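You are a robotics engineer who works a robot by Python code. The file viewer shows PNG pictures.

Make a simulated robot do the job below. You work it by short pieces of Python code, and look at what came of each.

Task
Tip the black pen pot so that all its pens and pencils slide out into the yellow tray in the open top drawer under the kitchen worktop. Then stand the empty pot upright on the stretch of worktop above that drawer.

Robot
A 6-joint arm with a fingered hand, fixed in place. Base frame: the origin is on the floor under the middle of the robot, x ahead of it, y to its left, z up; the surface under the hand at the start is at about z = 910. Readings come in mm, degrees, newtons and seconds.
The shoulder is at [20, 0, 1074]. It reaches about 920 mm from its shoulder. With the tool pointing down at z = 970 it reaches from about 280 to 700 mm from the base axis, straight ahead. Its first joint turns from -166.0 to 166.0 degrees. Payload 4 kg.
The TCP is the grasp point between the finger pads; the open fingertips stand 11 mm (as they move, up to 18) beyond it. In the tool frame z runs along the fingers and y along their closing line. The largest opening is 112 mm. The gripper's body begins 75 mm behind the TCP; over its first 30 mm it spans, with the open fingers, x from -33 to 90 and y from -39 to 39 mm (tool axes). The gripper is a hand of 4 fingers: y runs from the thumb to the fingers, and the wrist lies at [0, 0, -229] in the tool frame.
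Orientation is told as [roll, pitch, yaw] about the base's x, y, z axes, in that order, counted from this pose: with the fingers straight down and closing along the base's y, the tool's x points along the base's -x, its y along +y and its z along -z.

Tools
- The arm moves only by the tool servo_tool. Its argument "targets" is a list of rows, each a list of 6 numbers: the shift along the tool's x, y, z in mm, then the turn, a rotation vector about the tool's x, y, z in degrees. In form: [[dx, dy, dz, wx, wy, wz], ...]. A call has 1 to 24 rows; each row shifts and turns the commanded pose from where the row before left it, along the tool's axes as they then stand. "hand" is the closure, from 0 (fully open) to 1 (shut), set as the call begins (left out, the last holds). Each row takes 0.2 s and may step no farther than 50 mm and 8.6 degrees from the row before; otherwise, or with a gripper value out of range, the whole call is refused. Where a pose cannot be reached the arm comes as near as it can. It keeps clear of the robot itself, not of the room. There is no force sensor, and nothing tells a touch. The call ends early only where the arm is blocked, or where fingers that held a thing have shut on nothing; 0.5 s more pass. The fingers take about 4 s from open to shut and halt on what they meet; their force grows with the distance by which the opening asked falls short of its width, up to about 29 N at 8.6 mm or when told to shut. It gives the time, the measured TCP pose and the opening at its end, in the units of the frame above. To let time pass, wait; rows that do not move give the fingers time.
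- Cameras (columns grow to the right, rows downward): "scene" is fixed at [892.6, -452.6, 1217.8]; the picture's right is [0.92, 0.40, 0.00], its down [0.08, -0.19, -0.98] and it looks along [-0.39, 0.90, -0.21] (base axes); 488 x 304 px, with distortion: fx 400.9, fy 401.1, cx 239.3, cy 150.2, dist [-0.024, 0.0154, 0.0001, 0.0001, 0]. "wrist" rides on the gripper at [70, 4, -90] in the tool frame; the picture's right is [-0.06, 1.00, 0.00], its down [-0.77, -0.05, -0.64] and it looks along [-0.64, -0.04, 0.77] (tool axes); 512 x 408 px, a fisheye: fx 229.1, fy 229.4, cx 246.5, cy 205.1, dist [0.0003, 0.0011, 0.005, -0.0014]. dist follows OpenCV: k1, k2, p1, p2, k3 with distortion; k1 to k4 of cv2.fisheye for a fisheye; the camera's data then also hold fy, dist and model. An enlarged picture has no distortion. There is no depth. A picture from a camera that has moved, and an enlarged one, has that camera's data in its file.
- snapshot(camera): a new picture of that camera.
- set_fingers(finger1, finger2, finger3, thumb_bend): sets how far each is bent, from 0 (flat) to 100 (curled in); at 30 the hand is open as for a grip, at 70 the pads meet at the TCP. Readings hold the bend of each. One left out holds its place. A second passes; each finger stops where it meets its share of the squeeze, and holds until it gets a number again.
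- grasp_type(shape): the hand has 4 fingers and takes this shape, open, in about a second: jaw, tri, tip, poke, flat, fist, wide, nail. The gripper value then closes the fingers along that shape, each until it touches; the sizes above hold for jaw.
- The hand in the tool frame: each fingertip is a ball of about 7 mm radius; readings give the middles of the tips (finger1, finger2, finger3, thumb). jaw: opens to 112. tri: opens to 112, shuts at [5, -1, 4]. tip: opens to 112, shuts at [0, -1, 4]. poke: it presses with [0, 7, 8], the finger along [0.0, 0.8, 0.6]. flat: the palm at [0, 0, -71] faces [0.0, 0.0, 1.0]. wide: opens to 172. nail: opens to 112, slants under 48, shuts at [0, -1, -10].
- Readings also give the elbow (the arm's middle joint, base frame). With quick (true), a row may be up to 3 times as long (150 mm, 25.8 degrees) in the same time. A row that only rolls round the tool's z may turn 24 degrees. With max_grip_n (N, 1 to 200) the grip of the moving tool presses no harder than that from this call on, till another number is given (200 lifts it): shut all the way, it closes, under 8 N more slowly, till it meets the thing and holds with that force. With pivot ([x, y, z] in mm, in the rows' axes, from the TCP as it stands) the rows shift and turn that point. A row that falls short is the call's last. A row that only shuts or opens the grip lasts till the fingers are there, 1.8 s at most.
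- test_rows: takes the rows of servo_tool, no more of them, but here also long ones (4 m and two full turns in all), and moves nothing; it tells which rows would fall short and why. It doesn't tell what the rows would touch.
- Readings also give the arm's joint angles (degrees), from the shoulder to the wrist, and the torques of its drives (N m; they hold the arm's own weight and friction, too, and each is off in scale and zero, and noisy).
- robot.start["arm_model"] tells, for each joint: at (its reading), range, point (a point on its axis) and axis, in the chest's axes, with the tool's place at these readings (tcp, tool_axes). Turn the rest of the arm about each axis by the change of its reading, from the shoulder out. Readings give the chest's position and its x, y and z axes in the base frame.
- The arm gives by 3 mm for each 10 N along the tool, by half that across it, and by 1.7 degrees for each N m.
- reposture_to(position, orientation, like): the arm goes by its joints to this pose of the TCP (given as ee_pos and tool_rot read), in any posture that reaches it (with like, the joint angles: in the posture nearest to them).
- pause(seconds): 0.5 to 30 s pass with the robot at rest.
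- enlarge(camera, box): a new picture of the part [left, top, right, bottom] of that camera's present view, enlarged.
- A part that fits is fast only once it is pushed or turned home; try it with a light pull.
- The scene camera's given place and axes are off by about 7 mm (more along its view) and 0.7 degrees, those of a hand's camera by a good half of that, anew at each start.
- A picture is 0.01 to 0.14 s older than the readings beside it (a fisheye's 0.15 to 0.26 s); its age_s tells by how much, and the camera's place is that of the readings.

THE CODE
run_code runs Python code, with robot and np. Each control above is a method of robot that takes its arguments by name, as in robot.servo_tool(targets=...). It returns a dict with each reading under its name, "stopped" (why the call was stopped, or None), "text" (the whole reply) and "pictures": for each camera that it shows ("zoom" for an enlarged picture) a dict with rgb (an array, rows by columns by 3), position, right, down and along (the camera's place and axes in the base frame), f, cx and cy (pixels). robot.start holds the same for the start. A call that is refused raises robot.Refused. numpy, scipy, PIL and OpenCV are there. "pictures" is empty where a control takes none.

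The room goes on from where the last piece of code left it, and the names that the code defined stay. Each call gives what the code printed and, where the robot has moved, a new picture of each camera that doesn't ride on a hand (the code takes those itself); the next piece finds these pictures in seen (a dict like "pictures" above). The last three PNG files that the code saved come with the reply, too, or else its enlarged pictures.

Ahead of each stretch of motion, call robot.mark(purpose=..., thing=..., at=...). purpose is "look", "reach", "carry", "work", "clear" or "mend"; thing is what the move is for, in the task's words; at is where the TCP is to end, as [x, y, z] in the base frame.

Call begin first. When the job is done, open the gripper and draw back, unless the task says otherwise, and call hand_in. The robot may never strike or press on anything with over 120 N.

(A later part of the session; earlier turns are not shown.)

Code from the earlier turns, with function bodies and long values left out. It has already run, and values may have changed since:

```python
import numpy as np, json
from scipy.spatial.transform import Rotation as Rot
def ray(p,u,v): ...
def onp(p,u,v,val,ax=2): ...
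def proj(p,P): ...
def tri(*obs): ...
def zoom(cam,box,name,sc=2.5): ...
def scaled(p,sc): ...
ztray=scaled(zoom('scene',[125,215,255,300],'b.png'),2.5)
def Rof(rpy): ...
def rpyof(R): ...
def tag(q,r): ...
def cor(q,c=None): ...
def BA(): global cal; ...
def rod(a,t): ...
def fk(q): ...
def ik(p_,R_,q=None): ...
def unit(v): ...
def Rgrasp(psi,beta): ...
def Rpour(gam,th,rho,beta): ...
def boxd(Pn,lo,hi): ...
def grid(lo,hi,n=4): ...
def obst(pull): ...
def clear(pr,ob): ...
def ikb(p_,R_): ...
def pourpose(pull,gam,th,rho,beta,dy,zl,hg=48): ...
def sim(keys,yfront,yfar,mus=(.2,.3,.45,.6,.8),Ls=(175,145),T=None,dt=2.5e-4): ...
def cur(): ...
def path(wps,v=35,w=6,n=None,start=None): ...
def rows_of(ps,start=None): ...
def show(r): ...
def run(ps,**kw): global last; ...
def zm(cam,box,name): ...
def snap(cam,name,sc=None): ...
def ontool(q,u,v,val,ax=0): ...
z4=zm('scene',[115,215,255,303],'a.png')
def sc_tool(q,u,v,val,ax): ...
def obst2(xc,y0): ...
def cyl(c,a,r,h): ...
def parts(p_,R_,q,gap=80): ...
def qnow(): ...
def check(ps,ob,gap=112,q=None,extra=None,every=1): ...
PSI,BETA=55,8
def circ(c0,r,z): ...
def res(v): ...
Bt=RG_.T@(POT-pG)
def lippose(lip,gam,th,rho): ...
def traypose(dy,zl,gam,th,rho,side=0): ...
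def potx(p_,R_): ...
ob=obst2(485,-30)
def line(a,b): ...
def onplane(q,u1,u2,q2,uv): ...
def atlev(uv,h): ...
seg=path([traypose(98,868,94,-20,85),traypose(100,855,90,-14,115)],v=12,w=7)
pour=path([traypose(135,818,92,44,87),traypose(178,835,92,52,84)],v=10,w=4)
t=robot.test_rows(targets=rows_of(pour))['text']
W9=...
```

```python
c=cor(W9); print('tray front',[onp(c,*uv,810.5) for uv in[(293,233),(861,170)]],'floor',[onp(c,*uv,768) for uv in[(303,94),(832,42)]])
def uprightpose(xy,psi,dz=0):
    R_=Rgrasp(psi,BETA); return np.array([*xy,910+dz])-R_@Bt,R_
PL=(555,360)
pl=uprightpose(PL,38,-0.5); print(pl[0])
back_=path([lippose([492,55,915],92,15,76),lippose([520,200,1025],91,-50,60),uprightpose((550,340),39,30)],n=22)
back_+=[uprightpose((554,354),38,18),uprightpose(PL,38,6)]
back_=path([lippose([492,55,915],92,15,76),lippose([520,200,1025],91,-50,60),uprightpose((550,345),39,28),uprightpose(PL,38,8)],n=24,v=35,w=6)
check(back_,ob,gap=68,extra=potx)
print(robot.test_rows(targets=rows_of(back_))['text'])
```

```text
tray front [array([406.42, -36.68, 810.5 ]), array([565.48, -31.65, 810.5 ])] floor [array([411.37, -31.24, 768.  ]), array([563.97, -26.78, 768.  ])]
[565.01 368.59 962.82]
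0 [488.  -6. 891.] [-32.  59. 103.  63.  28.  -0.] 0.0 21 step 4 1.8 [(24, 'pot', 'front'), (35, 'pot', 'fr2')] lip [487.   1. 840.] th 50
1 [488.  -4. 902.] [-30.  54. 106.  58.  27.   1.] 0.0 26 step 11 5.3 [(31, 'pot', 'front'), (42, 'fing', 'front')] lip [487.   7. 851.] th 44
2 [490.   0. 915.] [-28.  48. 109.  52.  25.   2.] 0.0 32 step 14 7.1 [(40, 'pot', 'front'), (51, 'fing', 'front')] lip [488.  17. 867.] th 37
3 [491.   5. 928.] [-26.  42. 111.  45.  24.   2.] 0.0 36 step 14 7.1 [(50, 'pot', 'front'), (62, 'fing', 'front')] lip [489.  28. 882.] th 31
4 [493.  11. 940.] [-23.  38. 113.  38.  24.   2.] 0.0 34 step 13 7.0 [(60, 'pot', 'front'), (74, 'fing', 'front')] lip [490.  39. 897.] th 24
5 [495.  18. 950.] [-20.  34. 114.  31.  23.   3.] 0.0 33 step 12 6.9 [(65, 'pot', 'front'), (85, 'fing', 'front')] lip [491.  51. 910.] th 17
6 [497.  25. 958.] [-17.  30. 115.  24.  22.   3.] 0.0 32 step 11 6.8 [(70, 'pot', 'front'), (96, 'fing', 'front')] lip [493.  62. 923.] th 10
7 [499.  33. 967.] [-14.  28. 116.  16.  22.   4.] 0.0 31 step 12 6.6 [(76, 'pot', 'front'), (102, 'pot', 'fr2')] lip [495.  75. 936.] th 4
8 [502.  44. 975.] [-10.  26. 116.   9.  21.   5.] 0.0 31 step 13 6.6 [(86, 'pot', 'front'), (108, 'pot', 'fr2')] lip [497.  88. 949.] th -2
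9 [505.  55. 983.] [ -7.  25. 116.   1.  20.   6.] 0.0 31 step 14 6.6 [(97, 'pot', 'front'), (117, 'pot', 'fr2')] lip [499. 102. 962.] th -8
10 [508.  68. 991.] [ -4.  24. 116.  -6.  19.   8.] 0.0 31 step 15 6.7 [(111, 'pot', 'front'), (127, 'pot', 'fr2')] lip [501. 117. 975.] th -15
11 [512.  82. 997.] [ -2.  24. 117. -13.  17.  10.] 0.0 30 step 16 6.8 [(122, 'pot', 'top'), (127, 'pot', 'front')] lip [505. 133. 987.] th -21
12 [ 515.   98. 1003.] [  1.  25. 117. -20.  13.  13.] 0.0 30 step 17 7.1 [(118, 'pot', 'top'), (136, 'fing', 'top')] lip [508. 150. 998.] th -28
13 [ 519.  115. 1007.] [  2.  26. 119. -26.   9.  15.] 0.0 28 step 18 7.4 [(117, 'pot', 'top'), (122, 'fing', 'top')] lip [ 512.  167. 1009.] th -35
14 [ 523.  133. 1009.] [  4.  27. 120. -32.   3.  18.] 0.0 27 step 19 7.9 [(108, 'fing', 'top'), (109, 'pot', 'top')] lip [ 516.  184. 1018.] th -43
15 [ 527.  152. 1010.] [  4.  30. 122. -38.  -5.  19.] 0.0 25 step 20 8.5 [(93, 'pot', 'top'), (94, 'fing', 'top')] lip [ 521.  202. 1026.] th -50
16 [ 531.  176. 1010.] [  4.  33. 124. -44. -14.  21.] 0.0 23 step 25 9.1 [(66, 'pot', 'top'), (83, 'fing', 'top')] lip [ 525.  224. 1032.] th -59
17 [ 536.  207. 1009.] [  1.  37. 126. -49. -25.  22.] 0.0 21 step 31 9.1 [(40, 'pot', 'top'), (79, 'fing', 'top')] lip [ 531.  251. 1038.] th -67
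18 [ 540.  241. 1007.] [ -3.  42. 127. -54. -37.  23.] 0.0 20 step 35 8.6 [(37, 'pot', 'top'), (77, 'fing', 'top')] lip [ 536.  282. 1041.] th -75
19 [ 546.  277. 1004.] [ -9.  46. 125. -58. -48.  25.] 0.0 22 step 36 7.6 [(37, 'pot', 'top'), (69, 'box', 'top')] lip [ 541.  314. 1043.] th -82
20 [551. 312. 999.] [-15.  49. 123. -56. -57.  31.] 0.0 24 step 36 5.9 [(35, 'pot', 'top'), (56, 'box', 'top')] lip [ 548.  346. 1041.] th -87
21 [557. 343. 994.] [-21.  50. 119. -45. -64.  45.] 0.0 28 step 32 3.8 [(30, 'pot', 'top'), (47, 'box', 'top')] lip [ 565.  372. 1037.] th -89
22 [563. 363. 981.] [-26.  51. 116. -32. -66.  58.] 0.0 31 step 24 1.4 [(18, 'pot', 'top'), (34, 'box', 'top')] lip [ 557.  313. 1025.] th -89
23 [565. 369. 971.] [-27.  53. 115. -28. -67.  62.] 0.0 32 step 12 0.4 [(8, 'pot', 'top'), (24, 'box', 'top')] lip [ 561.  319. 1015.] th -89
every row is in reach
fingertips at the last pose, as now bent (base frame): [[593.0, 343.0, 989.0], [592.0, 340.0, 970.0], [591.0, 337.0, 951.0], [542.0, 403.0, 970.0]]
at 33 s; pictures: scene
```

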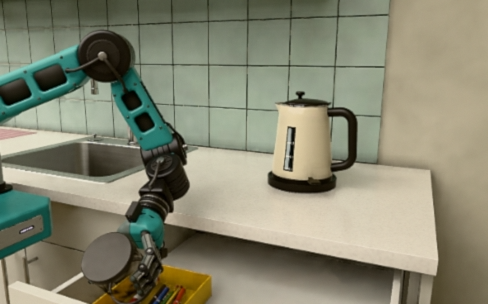

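```python
def path2(wps,v=36,w=7.5,n=None,start=None):
    s0=start or cur(); d=[s0]+path(wps,v,w,n=1500,start=s0); r=np.array(rows_of(d[1:],s0))
    s=np.r_[0,np.cumsum(np.maximum(np.linalg.norm(r[:,:3],axis=1)/v,np.linalg.norm(r[:,3:],axis=1)/w))]
    n=n or int(np.ceil(s[-1]))+2; k=np.arange(n)+.5; sp=np.minimum(1,np.minimum(k,n-k)/2); u=np.cumsum(sp)/sp.sum()*s[-1]
    return [d[min(len(d)-1,int(np.searchsorted(s,x)))] for x in u[:-1]]+[wps[-1]]
back_=path2([lippose([492,55,915],92,15,76),lippose([520,200,1025],91,-50,60),uprightpose((550,345),39,28),uprightpose(PL,38,7)],n=24)
r=np.array(rows_of(back_)); print(np.linalg.norm(r[:,:3],axis=1).max(),np.linalg.norm(r[:,3:],axis=1).max())
check(back_,ob,gap=68,extra=potx,every=3)
t=robot.test_rows(targets=r.tolist())['text']; print(t)
if t.startswith('every row'):
    robot.mark(purpose='carry',thing='empty black pen pot',at=pl[0].round().tolist())
    run(back_)
    run(path([pl],n=2))
    W10=snap('wrist','a.png'); S10=snap('scene','b.png'); z12=zm('scene',[190,130,310,220],'c.png')
```

```text
35.60072718575205 7.424682290524452
0 [488.  -6. 891.] [-32.  59. 103.  63.  28.  -0.] 0.0 21 step 4 1.9 [(24, 'pot', 'front'), (35, 'pot', 'fr2')] lip [487.   1. 840.] th 50
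3 [491.   6. 930.] [-26.  42. 112.  44.  24.   2.] 0.0 35 step 14 7.4 [(51, 'pot', 'front'), (64, 'fing', 'front')] lip [489.  30. 884.] th 30
6 [498.  28. 961.] [-16.  29. 115.  21.  22.   3.] 0.0 32 step 13 7.4 [(72, 'pot', 'front'), (99, 'pot', 'fr2')] lip [493.  67. 927.] th 8
9 [507.  64. 988.] [ -5.  24. 116.  -4.  20.   7.] 0.0 31 step 17 7.4 [(107, 'pot', 'front'), (124, 'pot', 'fr2')] lip [501. 113. 971.] th -13
12 [ 519.  112. 1006.] [  2.  26. 118. -25.  10.  15.] 0.0 29 step 17 7.3 [(117, 'pot', 'top'), (124, 'fing', 'top')] lip [ 511.  164. 1007.] th -34
15 [ 529.  163. 1010.] [  4.  31. 123. -41.  -9.  20.] 0.0 24 step 18 7.4 [(82, 'pot', 'top'), (88, 'fing', 'top')] lip [ 523.  212. 1029.] th -54
18 [ 541.  243. 1007.] [ -4.  41. 126. -53. -37.  24.] 0.0 21 step 31 7.4 [(37, 'pot', 'top'), (77, 'fing', 'top')] lip [ 536.  284. 1041.] th -74
21 [558. 346. 993.] [-22.  50. 119. -43. -64.  47.] 0.0 28 step 36 4.4 [(30, 'pot', 'top'), (47, 'box', 'top')] lip [ 568.  373. 1037.] th -89
23 [565. 369. 970.] [-27.  53. 115. -29. -67.  62.] 0.0 32 step 8 0.3 [(7, 'pot', 'top'), (23, 'box', 'top')] lip [ 561.  319. 1014.] th -89
every row is in reach
fingertips at the last pose, as now bent (base frame): [[593.0, 343.0, 988.0], [592.0, 340.0, 969.0], [591.0, 337.0, 950.0], [542.0, 403.0, 969.0]]
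{'stopped': None, 't': 38.6, 'ee_pos': [564.3, 368.1, 969.2], 'tool_rot': [-0.8, 82.2, -142.8], 'finger_gap': 64.9, 'bend': [48.0, 47.0, 46.0, 47.0], 'fingertips': [[18.6, 37.0, 3.9], [-0.5, 38.8, 3.1], [-18.1, 40.1, 4.4], [-0.5, -41.4, 2.0]], 'joint angles': [-26.6, 53.1, 0.0, 115.0, -30.4, -67.2, 60.2], 'joint torques': [-0.61, -20.61, 0.2, -3.51, -0.63, -0.77, 0.03]}
{'stopped': None, 't': 39.3, 'ee_pos': [565.2, 368.3, 961.5], 'tool_rot': [-0.9, 81.7, -143.0], 'finger_gap': 64.9, 'bend': [48.0, 47.0, 46.0, 47.0], 'fingertips': [[18.6, 37.0, 3.9], [-0.5, 38.8, 3.1], [-18.1, 40.1, 4.4], [-0.5, -41.4, 2.0]], 'joint angles': [-26.9, 53.8, 0.0, 114.5, -29.5, -67.1, 61.0], 'joint torques': [-0.69, -19.96, 0.19, -2.42, -0.55, -0.48, 0.11]}
at 39 s; pictures: scene, a.png, b.png, c.png
```

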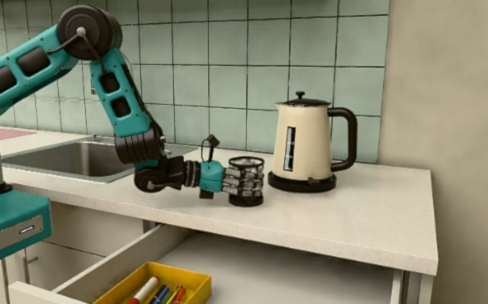

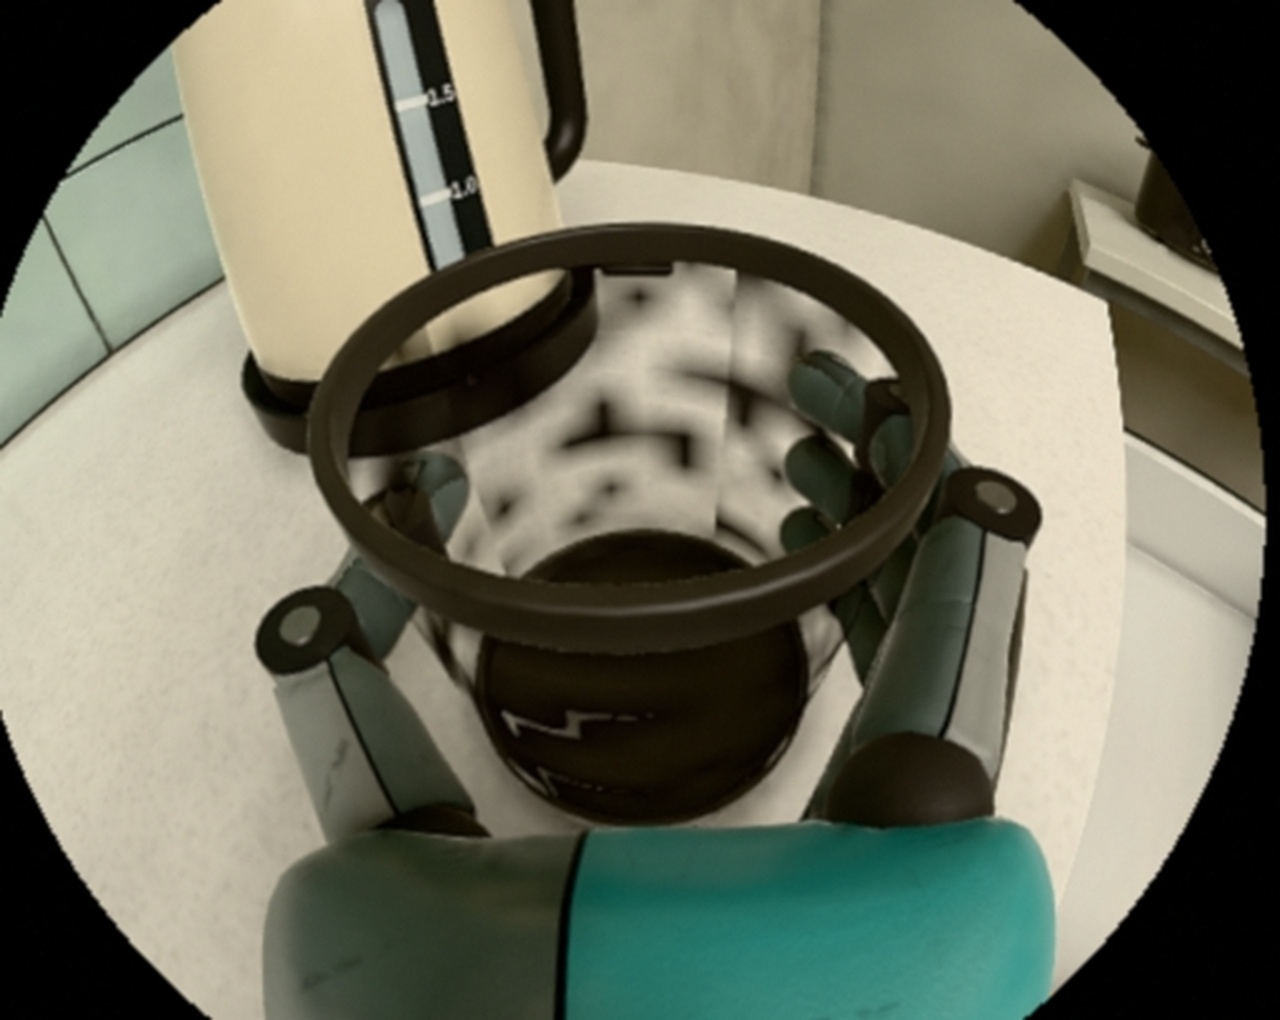

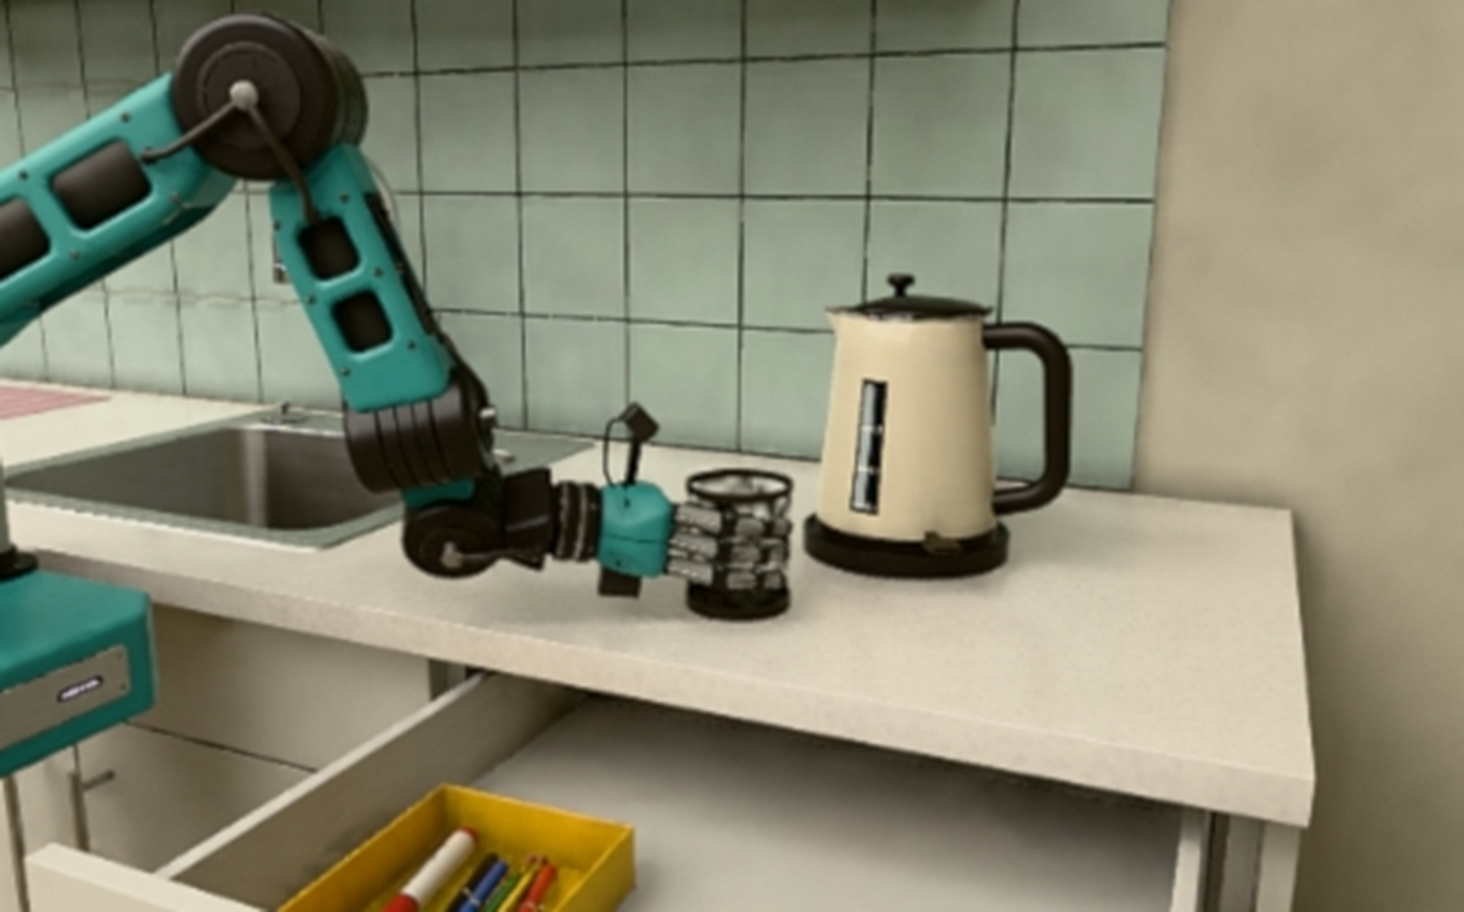

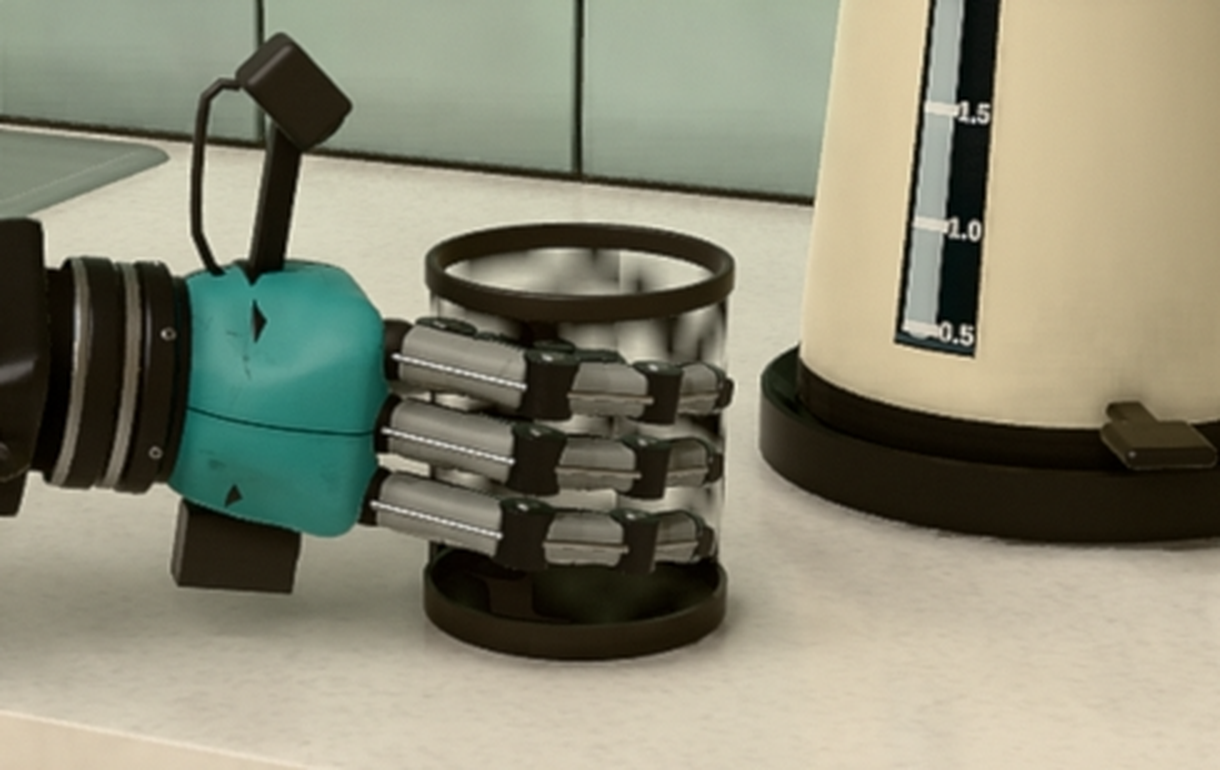

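```python
p_,R_=cur()
out=p_-R_[:,2]*70+[0,0,8]
robot.mark(purpose='clear',thing='empty black pen pot',at=out.round().tolist())
last=robot.servo_tool(targets=[[0,0,0,0,0,0]],hand=0.0); show(last)
if last['finger_gap']>105:
    run(path([(out,R_)],v=28))
    Rb=Rof([0,0,181.5])
    ob2=dict(ob); ob2['pot']=([513,318,910],[597,402,1008])
    mid=Rot.from_rotvec(0.25*Rot.from_matrix(Rb@R_.T).as_rotvec()).as_matrix()@R_
    mid2=Rot.from_rotvec(0.8*Rot.from_matrix(Rb@R_.T).as_rotvec()).as_matrix()@R_
    ps=path2([([490,250,990],mid),([488,70,935],mid2),(np.array([488,27,862.]),Rb)])
    check(ps,ob2,gap=112)
    print(robot.test_rows(targets=rows_of(ps))['text'])
```

```text
{'stopped': None, 't': 41.1, 'ee_pos': [565.0, 368.3, 961.4], 'tool_rot': [-1.3, 81.5, -143.2], 'finger_gap': 111.4, 'bend': [30.0, 30.0, 30.0, 30.0], 'fingertips': [[19.0, 62.7, 4.3], [0.3, 63.2, 3.5], [-18.4, 64.0, 5.0], [-0.4, -63.9, 2.2]], 'joint angles': [-26.9, 53.7, 0.0, 114.6, -29.4, -67.0, 61.1], 'joint torques': [-0.43, -19.69, 0.29, -2.89, -0.53, -0.67, 0.01]}
{'stopped': None, 't': 42.6, 'ee_pos': [514.0, 325.6, 982.2], 'tool_rot': [0.1, 81.3, -142.4], 'finger_gap': 111.7, 'bend': [30.0, 30.0, 30.0, 30.0], 'fingertips': [[19.0, 62.7, 4.3], [0.3, 63.2, 3.5], [-18.4, 64.0, 5.0], [-0.8, -66.1, 3.0]], 'joint angles': [-18.8, 57.2, 0.0, 129.2, -82.0, -71.3, 5.5], 'joint torques': [-0.41, -18.27, 0.29, -1.43, -1.14, 0.08, 0.02]}
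0 [511. 319. 984.] [-19.  52. 131. -66. -71.  22.] 0.0 16 step 7 1.9 [(27, 'fing', 'pot'), (39, 'box', 'top')] 
1 [503. 300. 987.] [-22.  43. 134. -35. -67.  56.] 0.0 13 step 21 5.6 [(34, 'fing', 'pot'), (46, 'fing', 'top')] 
2 [494. 274. 989.] [-24.  36. 136. -18. -59.  74.] 0.0 11 step 28 7.4 [(41, 'fing', 'pot'), (48, 'fing', 'top')] 
3 [490. 248. 990.] [-22.  31. 137. -13. -48.  81.] 0.0 10 step 27 7.4 [(43, 'fing', 'pot'), (58, 'fing', 'top')] 
4 [489. 220. 988.] [-20.  28. 136. -11. -37.  84.] 0.0 11 step 28 7.4 [(54, 'fing', 'pot'), (74, 'fing', 'top')] 
5 [489. 191. 983.] [-16.  26. 134. -10. -27.  86.] 0.0 13 step 30 7.4 [(69, 'fing', 'top'), (73, 'fing', 'pot')] 
6 [489. 161. 976.] [-13.  25. 132. -10. -16.  87.] 0.0 15 step 31 7.4 [(62, 'fing', 'top'), (97, 'fing', 'pot')] 
7 [488. 132. 966.] [-10.  25. 129.  -9.  -7.  88.] 0.0 18 step 30 7.4 [(61, 'fing', 'top'), (122, 'fing', 'pot')] 
8 [488. 105. 955.] [ -8.  26. 126.  -8.   3.  89.] 0.0 21 step 30 7.4 [(70, 'fing', 'top'), (109, 'fing', 'front')] 
9 [488.  80. 942.] [ -6.  28. 122.  -6.  11.  89.] 0.0 25 step 28 7.4 [(82, 'fing', 'front'), (84, 'fing', 'top')] 
10 [488.  59. 924.] [ -5.  32. 117.  -4.  19.  90.] 0.0 30 step 27 7.4 [(57, 'fing', 'front'), (72, 'fing', 'fr2')] 
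11 [488.  41. 894.] [ -4.  37. 113.  -2.  24.  91.] 0.0 34 step 35 7.1 [(29, 'fing', 'front'), (41, 'fing', 'fr2')] 
12 [488.  30. 870.] [ -3.  41. 110.  -1.  28.  92.] 0.0 37 step 26 4.8 [(13, 'fing', 'front'), (17, 'fing', 'fr2')] 
13 [488.  27. 862.] [ -3.  42. 108.  -0.  29.  92.] 0.0 39 step 9 1.6 [(9, 'fing', 'fr2'), (9, 'fing', 'front')] 
every row is in reach
fingertips at the last pose, as now bent (base frame): [[508.0, -34.0, 855.0], [489.0, -35.0, 855.0], [470.0, -35.0, 855.0], [485.0, 93.0, 857.0]]
at 43 s; pictures: scene
```

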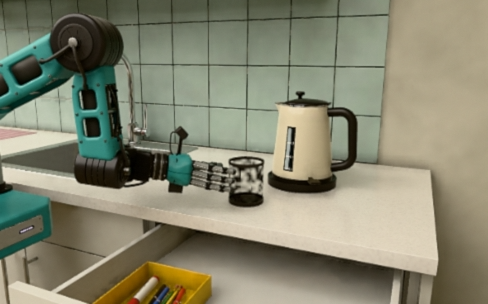

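```python
d=path2([([490,250,990],mid),([488,70,935],mid2),(np.array([488,28,862.]),Rb)],n=120)
sp=np.array([.25,.4,.5,.7,.9]+[1]*8+[.75,.3]); ii=np.round(np.cumsum(sp)/sp.sum()*119).astype(int); ps=[d[i] for i in ii]
r=np.array(rows_of(ps)); print(np.linalg.norm(r[:,:3],axis=1).max(),np.linalg.norm(r[:,3:],axis=1).max())
t=robot.test_rows(targets=r.tolist())['text']; print(t)
if t.startswith('every row'):
    robot.mark(purpose='reach',thing='yellow tray',at=[488,22,803])
    run(ps)
    W11=snap('wrist','a.png'); S11=snap('scene','b.png')
```

```text
35.21310355071494 7.548301286314449
every row is in reach
fingertips at the last pose, as now bent (base frame): [[508.0, -34.0, 855.0], [489.0, -34.0, 855.0], [470.0, -35.0, 855.0], [486.0, 94.0, 857.0]]
{'stopped': None, 't': 46.1, 'ee_pos': [487.4, 28.2, 859.6], 'tool_rot': [-0.3, 0.3, -178.3], 'finger_gap': 111.7, 'bend': [30.0, 30.0, 30.0, 29.0], 'fingertips': [[19.0, 62.7, 4.3], [0.3, 63.2, 3.5], [-18.4, 64.0, 5.0], [-0.8, -66.1, 3.0]], 'joint angles': [-3.3, 42.6, 0.0, 108.8, -0.3, 28.3, 91.8], 'joint torques': [-0.53, -17.87, 0.22, -3.67, 0.12, 0.12, 0.08]}
at 46 s; pictures: scene, a.png, b.png
```

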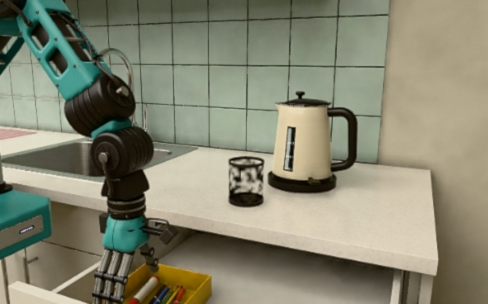

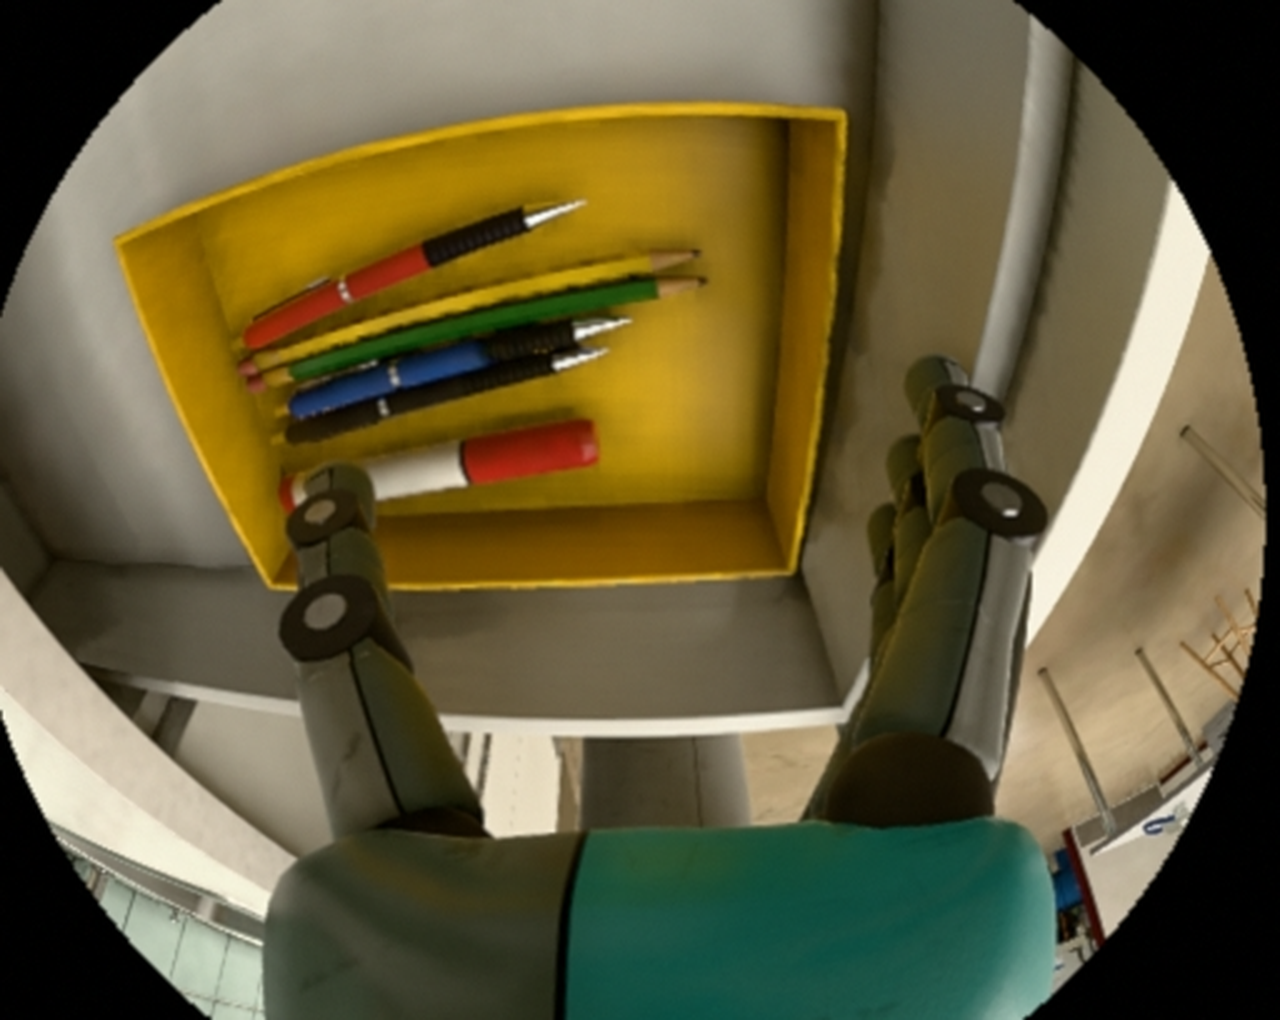

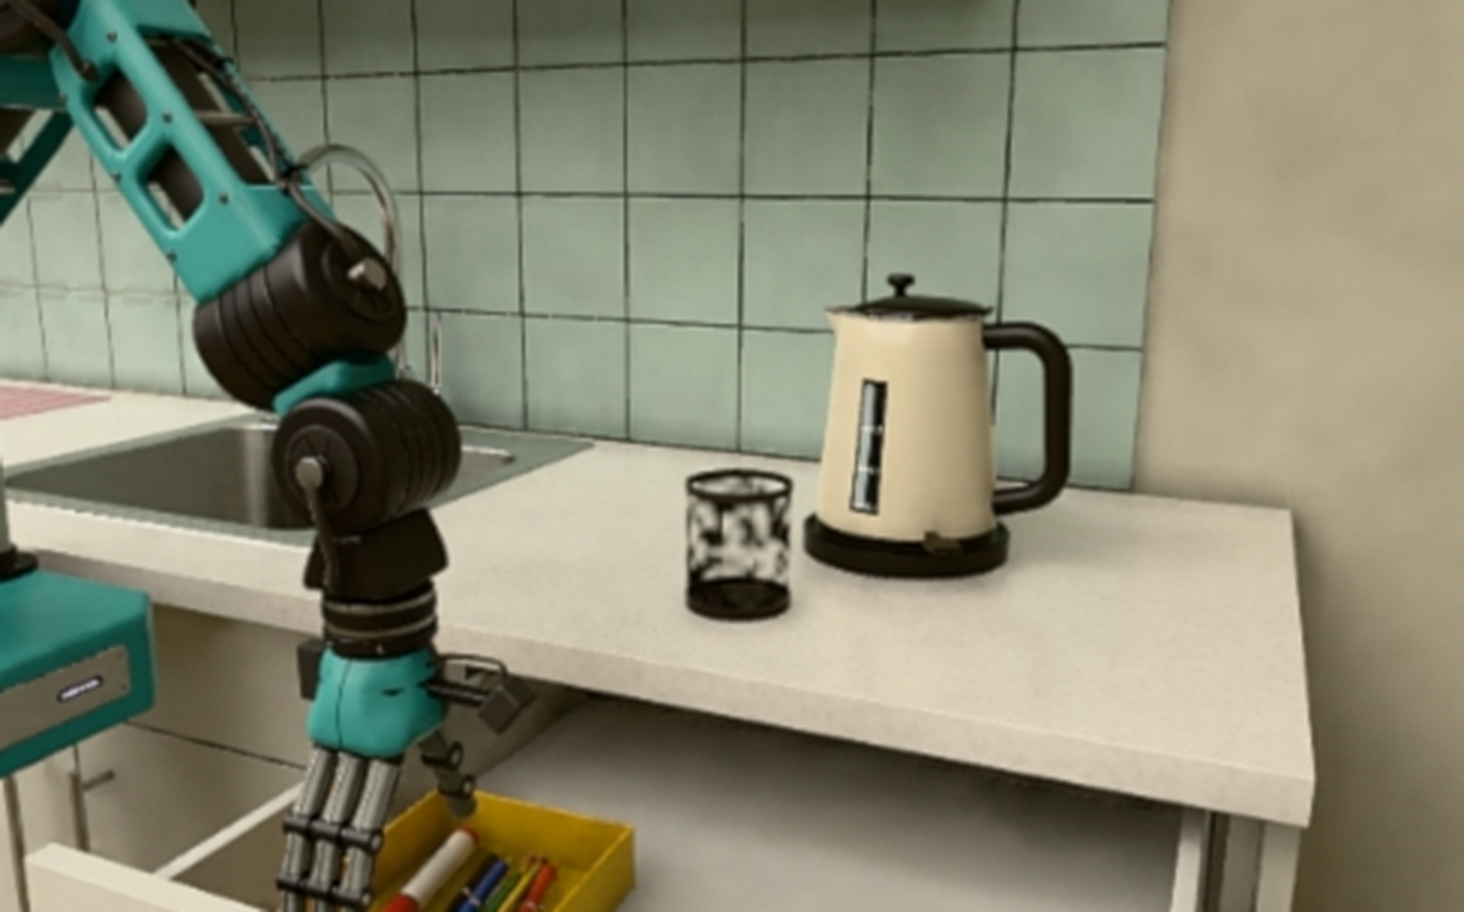

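```python
for c in (cor(W11),W11):
    print('tray',[onp(c,*uv,810.5) for uv in[(847,110),(797,575),(114,242),(271,590)]])
    print('inner wall top',[onp(c,*uv,842) for uv in[(1031,30),(1012,230),(980,360),(843,706)]],'floor',[onp(c,*uv,766) for uv in[(878,20),(872,150)]])
    p_,R_=cur(); tp=np.array(last['fingertips'])@R_.T+p_; print(tp, proj(c,tp))
    print('tip1 seen',onp(c,936,386,tp[0,2]),onp(c,905,386,tp[0,2]))
```

```text
tray [array([558.56, -25.58, 810.5 ]), array([404.04, -32.5 , 810.5 ]), array([549.54, 187.66, 810.5 ]), array([395.76, 183.88, 810.5 ])]
inner wall top [array([584.18, -54.31, 842.  ]), array([538.85, -55.97, 842.  ]), array([506.43, -55.49, 842.  ]), array([359.62, -54.9 , 842.  ])] floor [array([592.63, -51.46, 766.  ]), array([547.75, -51.93, 766.  ])]
[[508.27 -33.88 855.07]
 [489.59 -34.94 855.77]
 [470.93 -36.29 854.17]
 [484.65  94.26 856.94]] [[930.13 371.92]
 [914.97 449.15]
 [896.9  509.77]
 [340.39 481.33]]
tip1 seen [505.11 -36.21 855.07] [504.67 -28.66 855.07]
tray [array([561.69, -27.42, 810.5 ]), array([410.32, -33.93, 810.5 ]), array([553.29, 180.44, 810.5 ]), array([403.52, 177.17, 810.5 ])]
inner wall top [array([586.57, -55.04, 842.  ]), array([542.43, -56.6 , 842.  ]), array([510.84, -56.07, 842.  ]), array([367.71, -55.27, 842.  ])] floor [array([595.17, -53.42, 766.  ]), array([550.99, -53.81, 766.  ])]
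[[508.27 -33.88 855.07]
 [489.59 -34.94 855.77]
 [470.93 -36.29 854.17]
 [484.65  94.26 856.94]] [[921.61 391.9 ]
 [906.11 468.77]
 [888.1  528.11]
 [329.96 503.04]]
tip1 seen [509.8  -36.97 855.07] [509.41 -29.63 855.07]
at 46 s; pictures: none, as the robot has not moved
```

```python
Rb=Rof([0,0,182.3])
run(path([([486.5,24,830],Rb),([486,23,803],Rb)],v=18))
if not last['stopped'] and abs(last['ee_pos'][2]-803)<3:
    robot.mark(purpose='work',thing='yellow tray (slide it back to its place)',at=[476,162,803])
    run(path([([476,162,803],Rb)],v=12),hand=0.68)
W12=snap('wrist','a.png'); S12=snap('scene','b.png'); z13=zm('scene',[115,215,255,303],'c.png')
```

```text
{'stopped': None, 't': 47.7, 'ee_pos': [486.7, 23.9, 801.4], 'tool_rot': [-0.3, 0.3, -177.8], 'finger_gap': 111.7, 'bend': [30.0, 30.0, 30.0, 29.0], 'fingertips': [[19.0, 62.7, 4.3], [0.3, 63.2, 3.5], [-18.4, 64.0, 5.0], [-0.8, -66.1, 3.0]], 'joint angles': [-2.8, 49.7, 0.0, 108.6, -0.3, 21.5, 90.6], 'joint torques': [-0.6, -19.7, 0.27, -2.92, 0.03, -0.02, 0.06]}
{'stopped': None, 't': 50.8, 'ee_pos': [475.5, 161.0, 802.3], 'tool_rot': [0.2, 0.0, -177.8], 'finger_gap': 36.5, 'bend': [57.0, 57.0, 57.0, 57.0], 'fingertips': [[19.3, 24.9, 3.5], [-0.1, 24.9, 3.8], [-18.7, 25.4, 3.1], [0.5, -25.7, 2.7]], 'joint angles': [-19.8, 50.7, 0.0, 104.8, 0.3, 24.5, 107.4], 'joint torques': [-0.36, -19.43, 0.13, -3.48, -0.14, 0.07, 0.07]}
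at 51 s; pictures: scene, a.png, b.png, c.png
```

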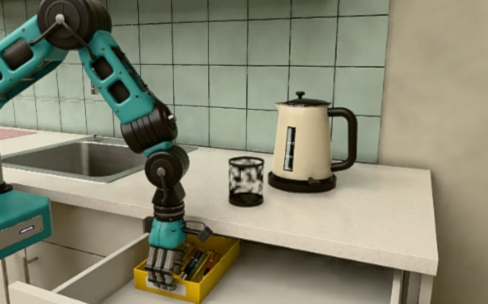

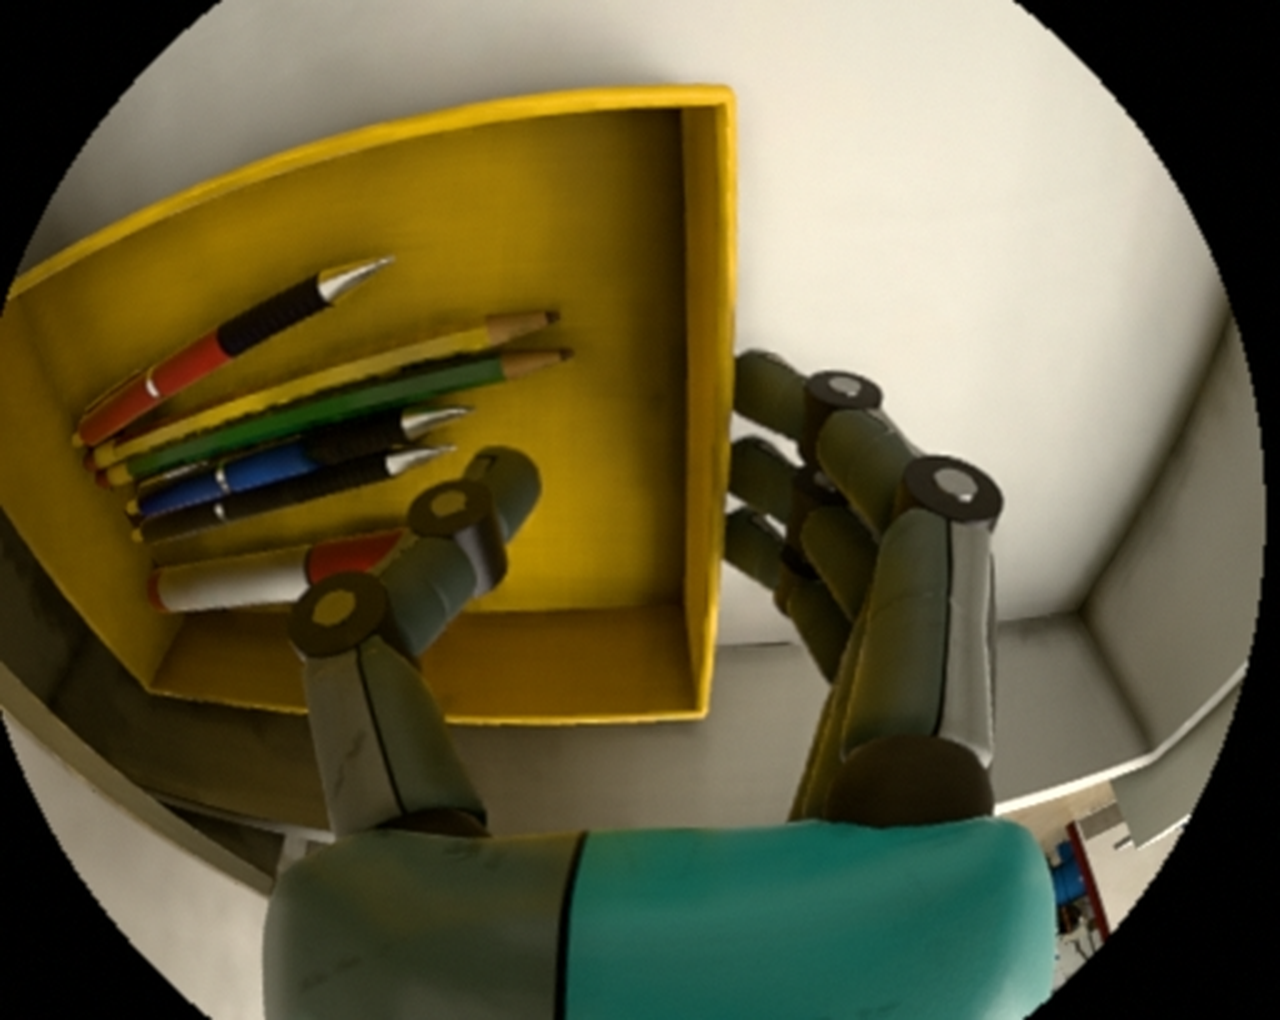

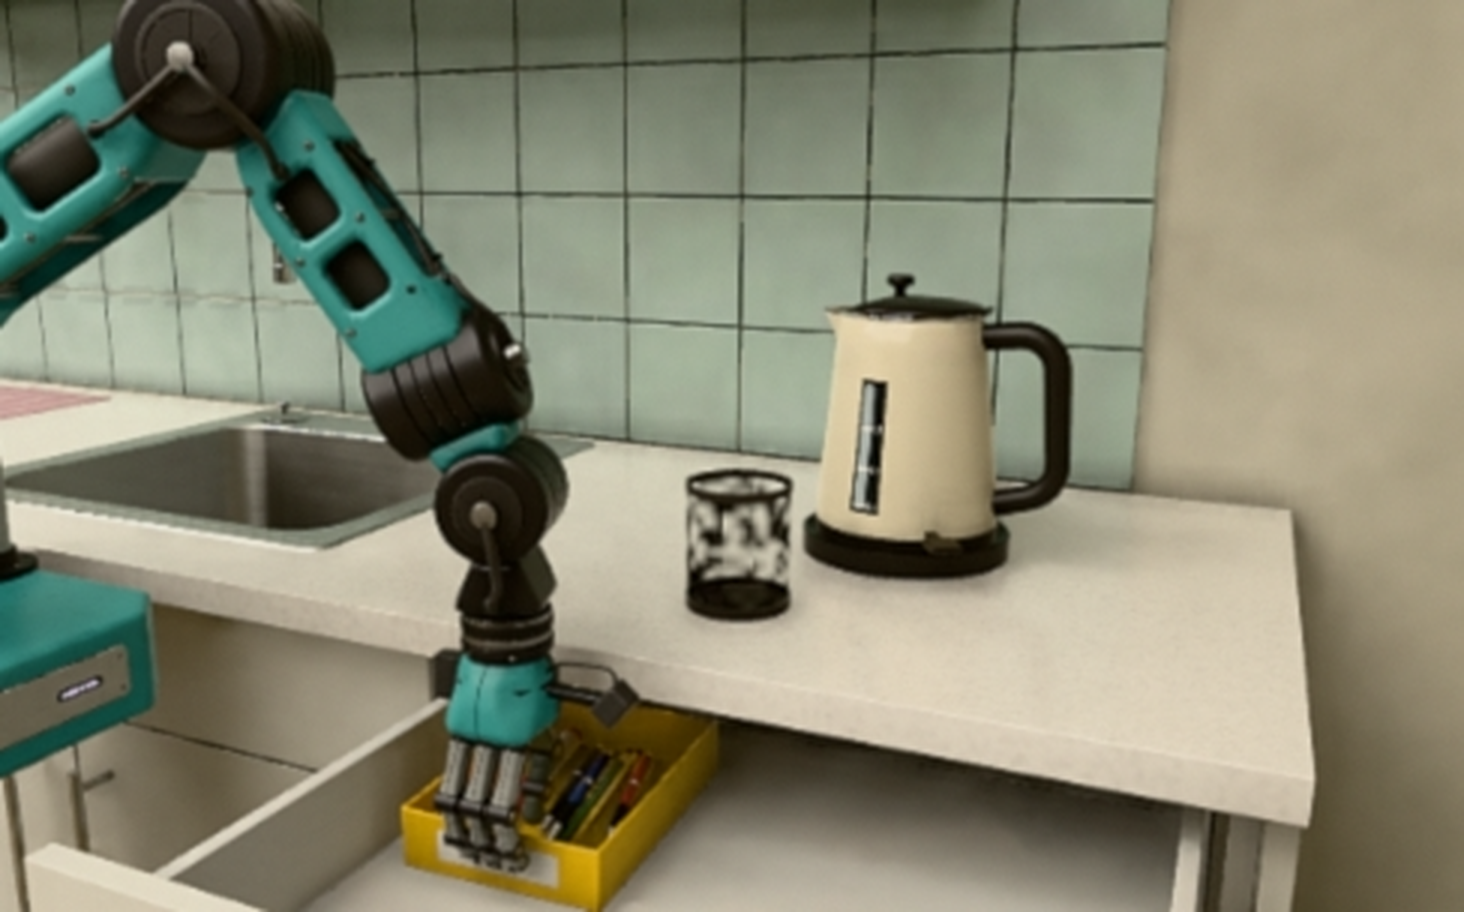

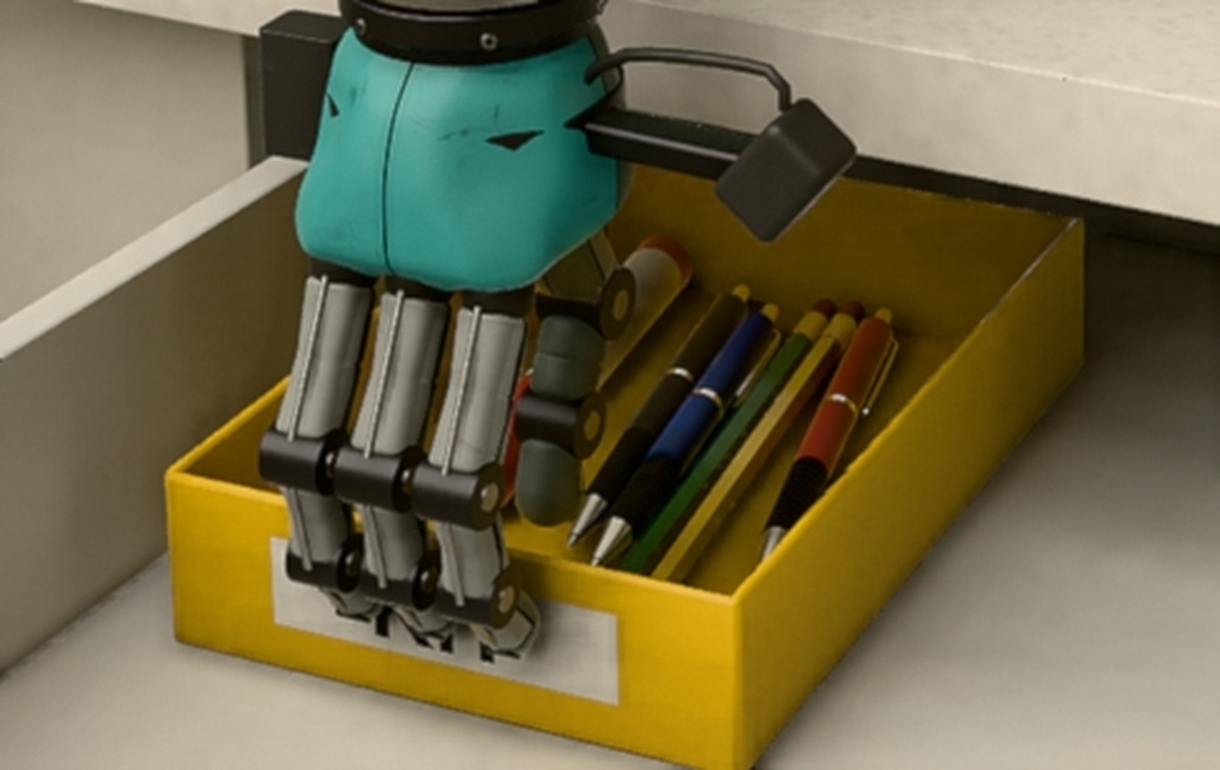

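```python
def fc(q,a,b):
    A=onp(cor(q),*a,810.5);B=onp(cor(q),*b,810.5); return (A+B)/2,np.degrees(np.arctan2(*(B-A)[[1,0]]))
o=fc(ztray,(134,421),(703,550)); s_=fc(z4,(154,515),(733,662)); n_=fc(z13,(164,470),(736,601))
d0,d1=np.linalg.norm(n_[0]-o[0]),np.linalg.norm(n_[0]-s_[0]); print(o,s_,n_,d0,d1)
if max(d0,d1)<40:
    robot.mark(purpose='clear',thing='yellow tray',at=[455,110,1020])
    run(path([([475,148,828],Rb),([468,122,905],Rb),([455,110,1020],Rb)],v=28),hand=0.0)
W13=snap('wrist','a.png'); S13=snap('scene','b.png'); z14=zm('scene',[110,140,370,303],'c.png')
```

```text
(array([461.68, 170.7 , 810.5 ]), np.float64(1.7735094458803902)) (array([485.69, 124.06, 810.5 ]), np.float64(0.8458222797606492)) (array([474.61, 143.41, 810.5 ]), np.float64(2.293290956426062)) 30.192477131027648 22.30442708073046
{'stopped': None, 't': 53.5, 'ee_pos': [456.9, 108.6, 1021.0], 'tool_rot': [0.2, 0.0, -177.8], 'finger_gap': 112.1, 'bend': [30.0, 30.0, 30.0, 23.0], 'fingertips': [[18.8, 63.9, 5.3], [0.3, 62.4, 5.1], [-18.9, 63.7, 5.2], [0.5, -63.3, 3.3]], 'joint angles': [-14.4, 24.2, 0.0, 105.2, 0.4, 50.6, 101.8], 'joint torques': [-0.49, -14.67, 0.29, -5.31, -0.03, 0.06, 0.06]}
at 53 s; pictures: scene, a.png, b.png, c.png
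```

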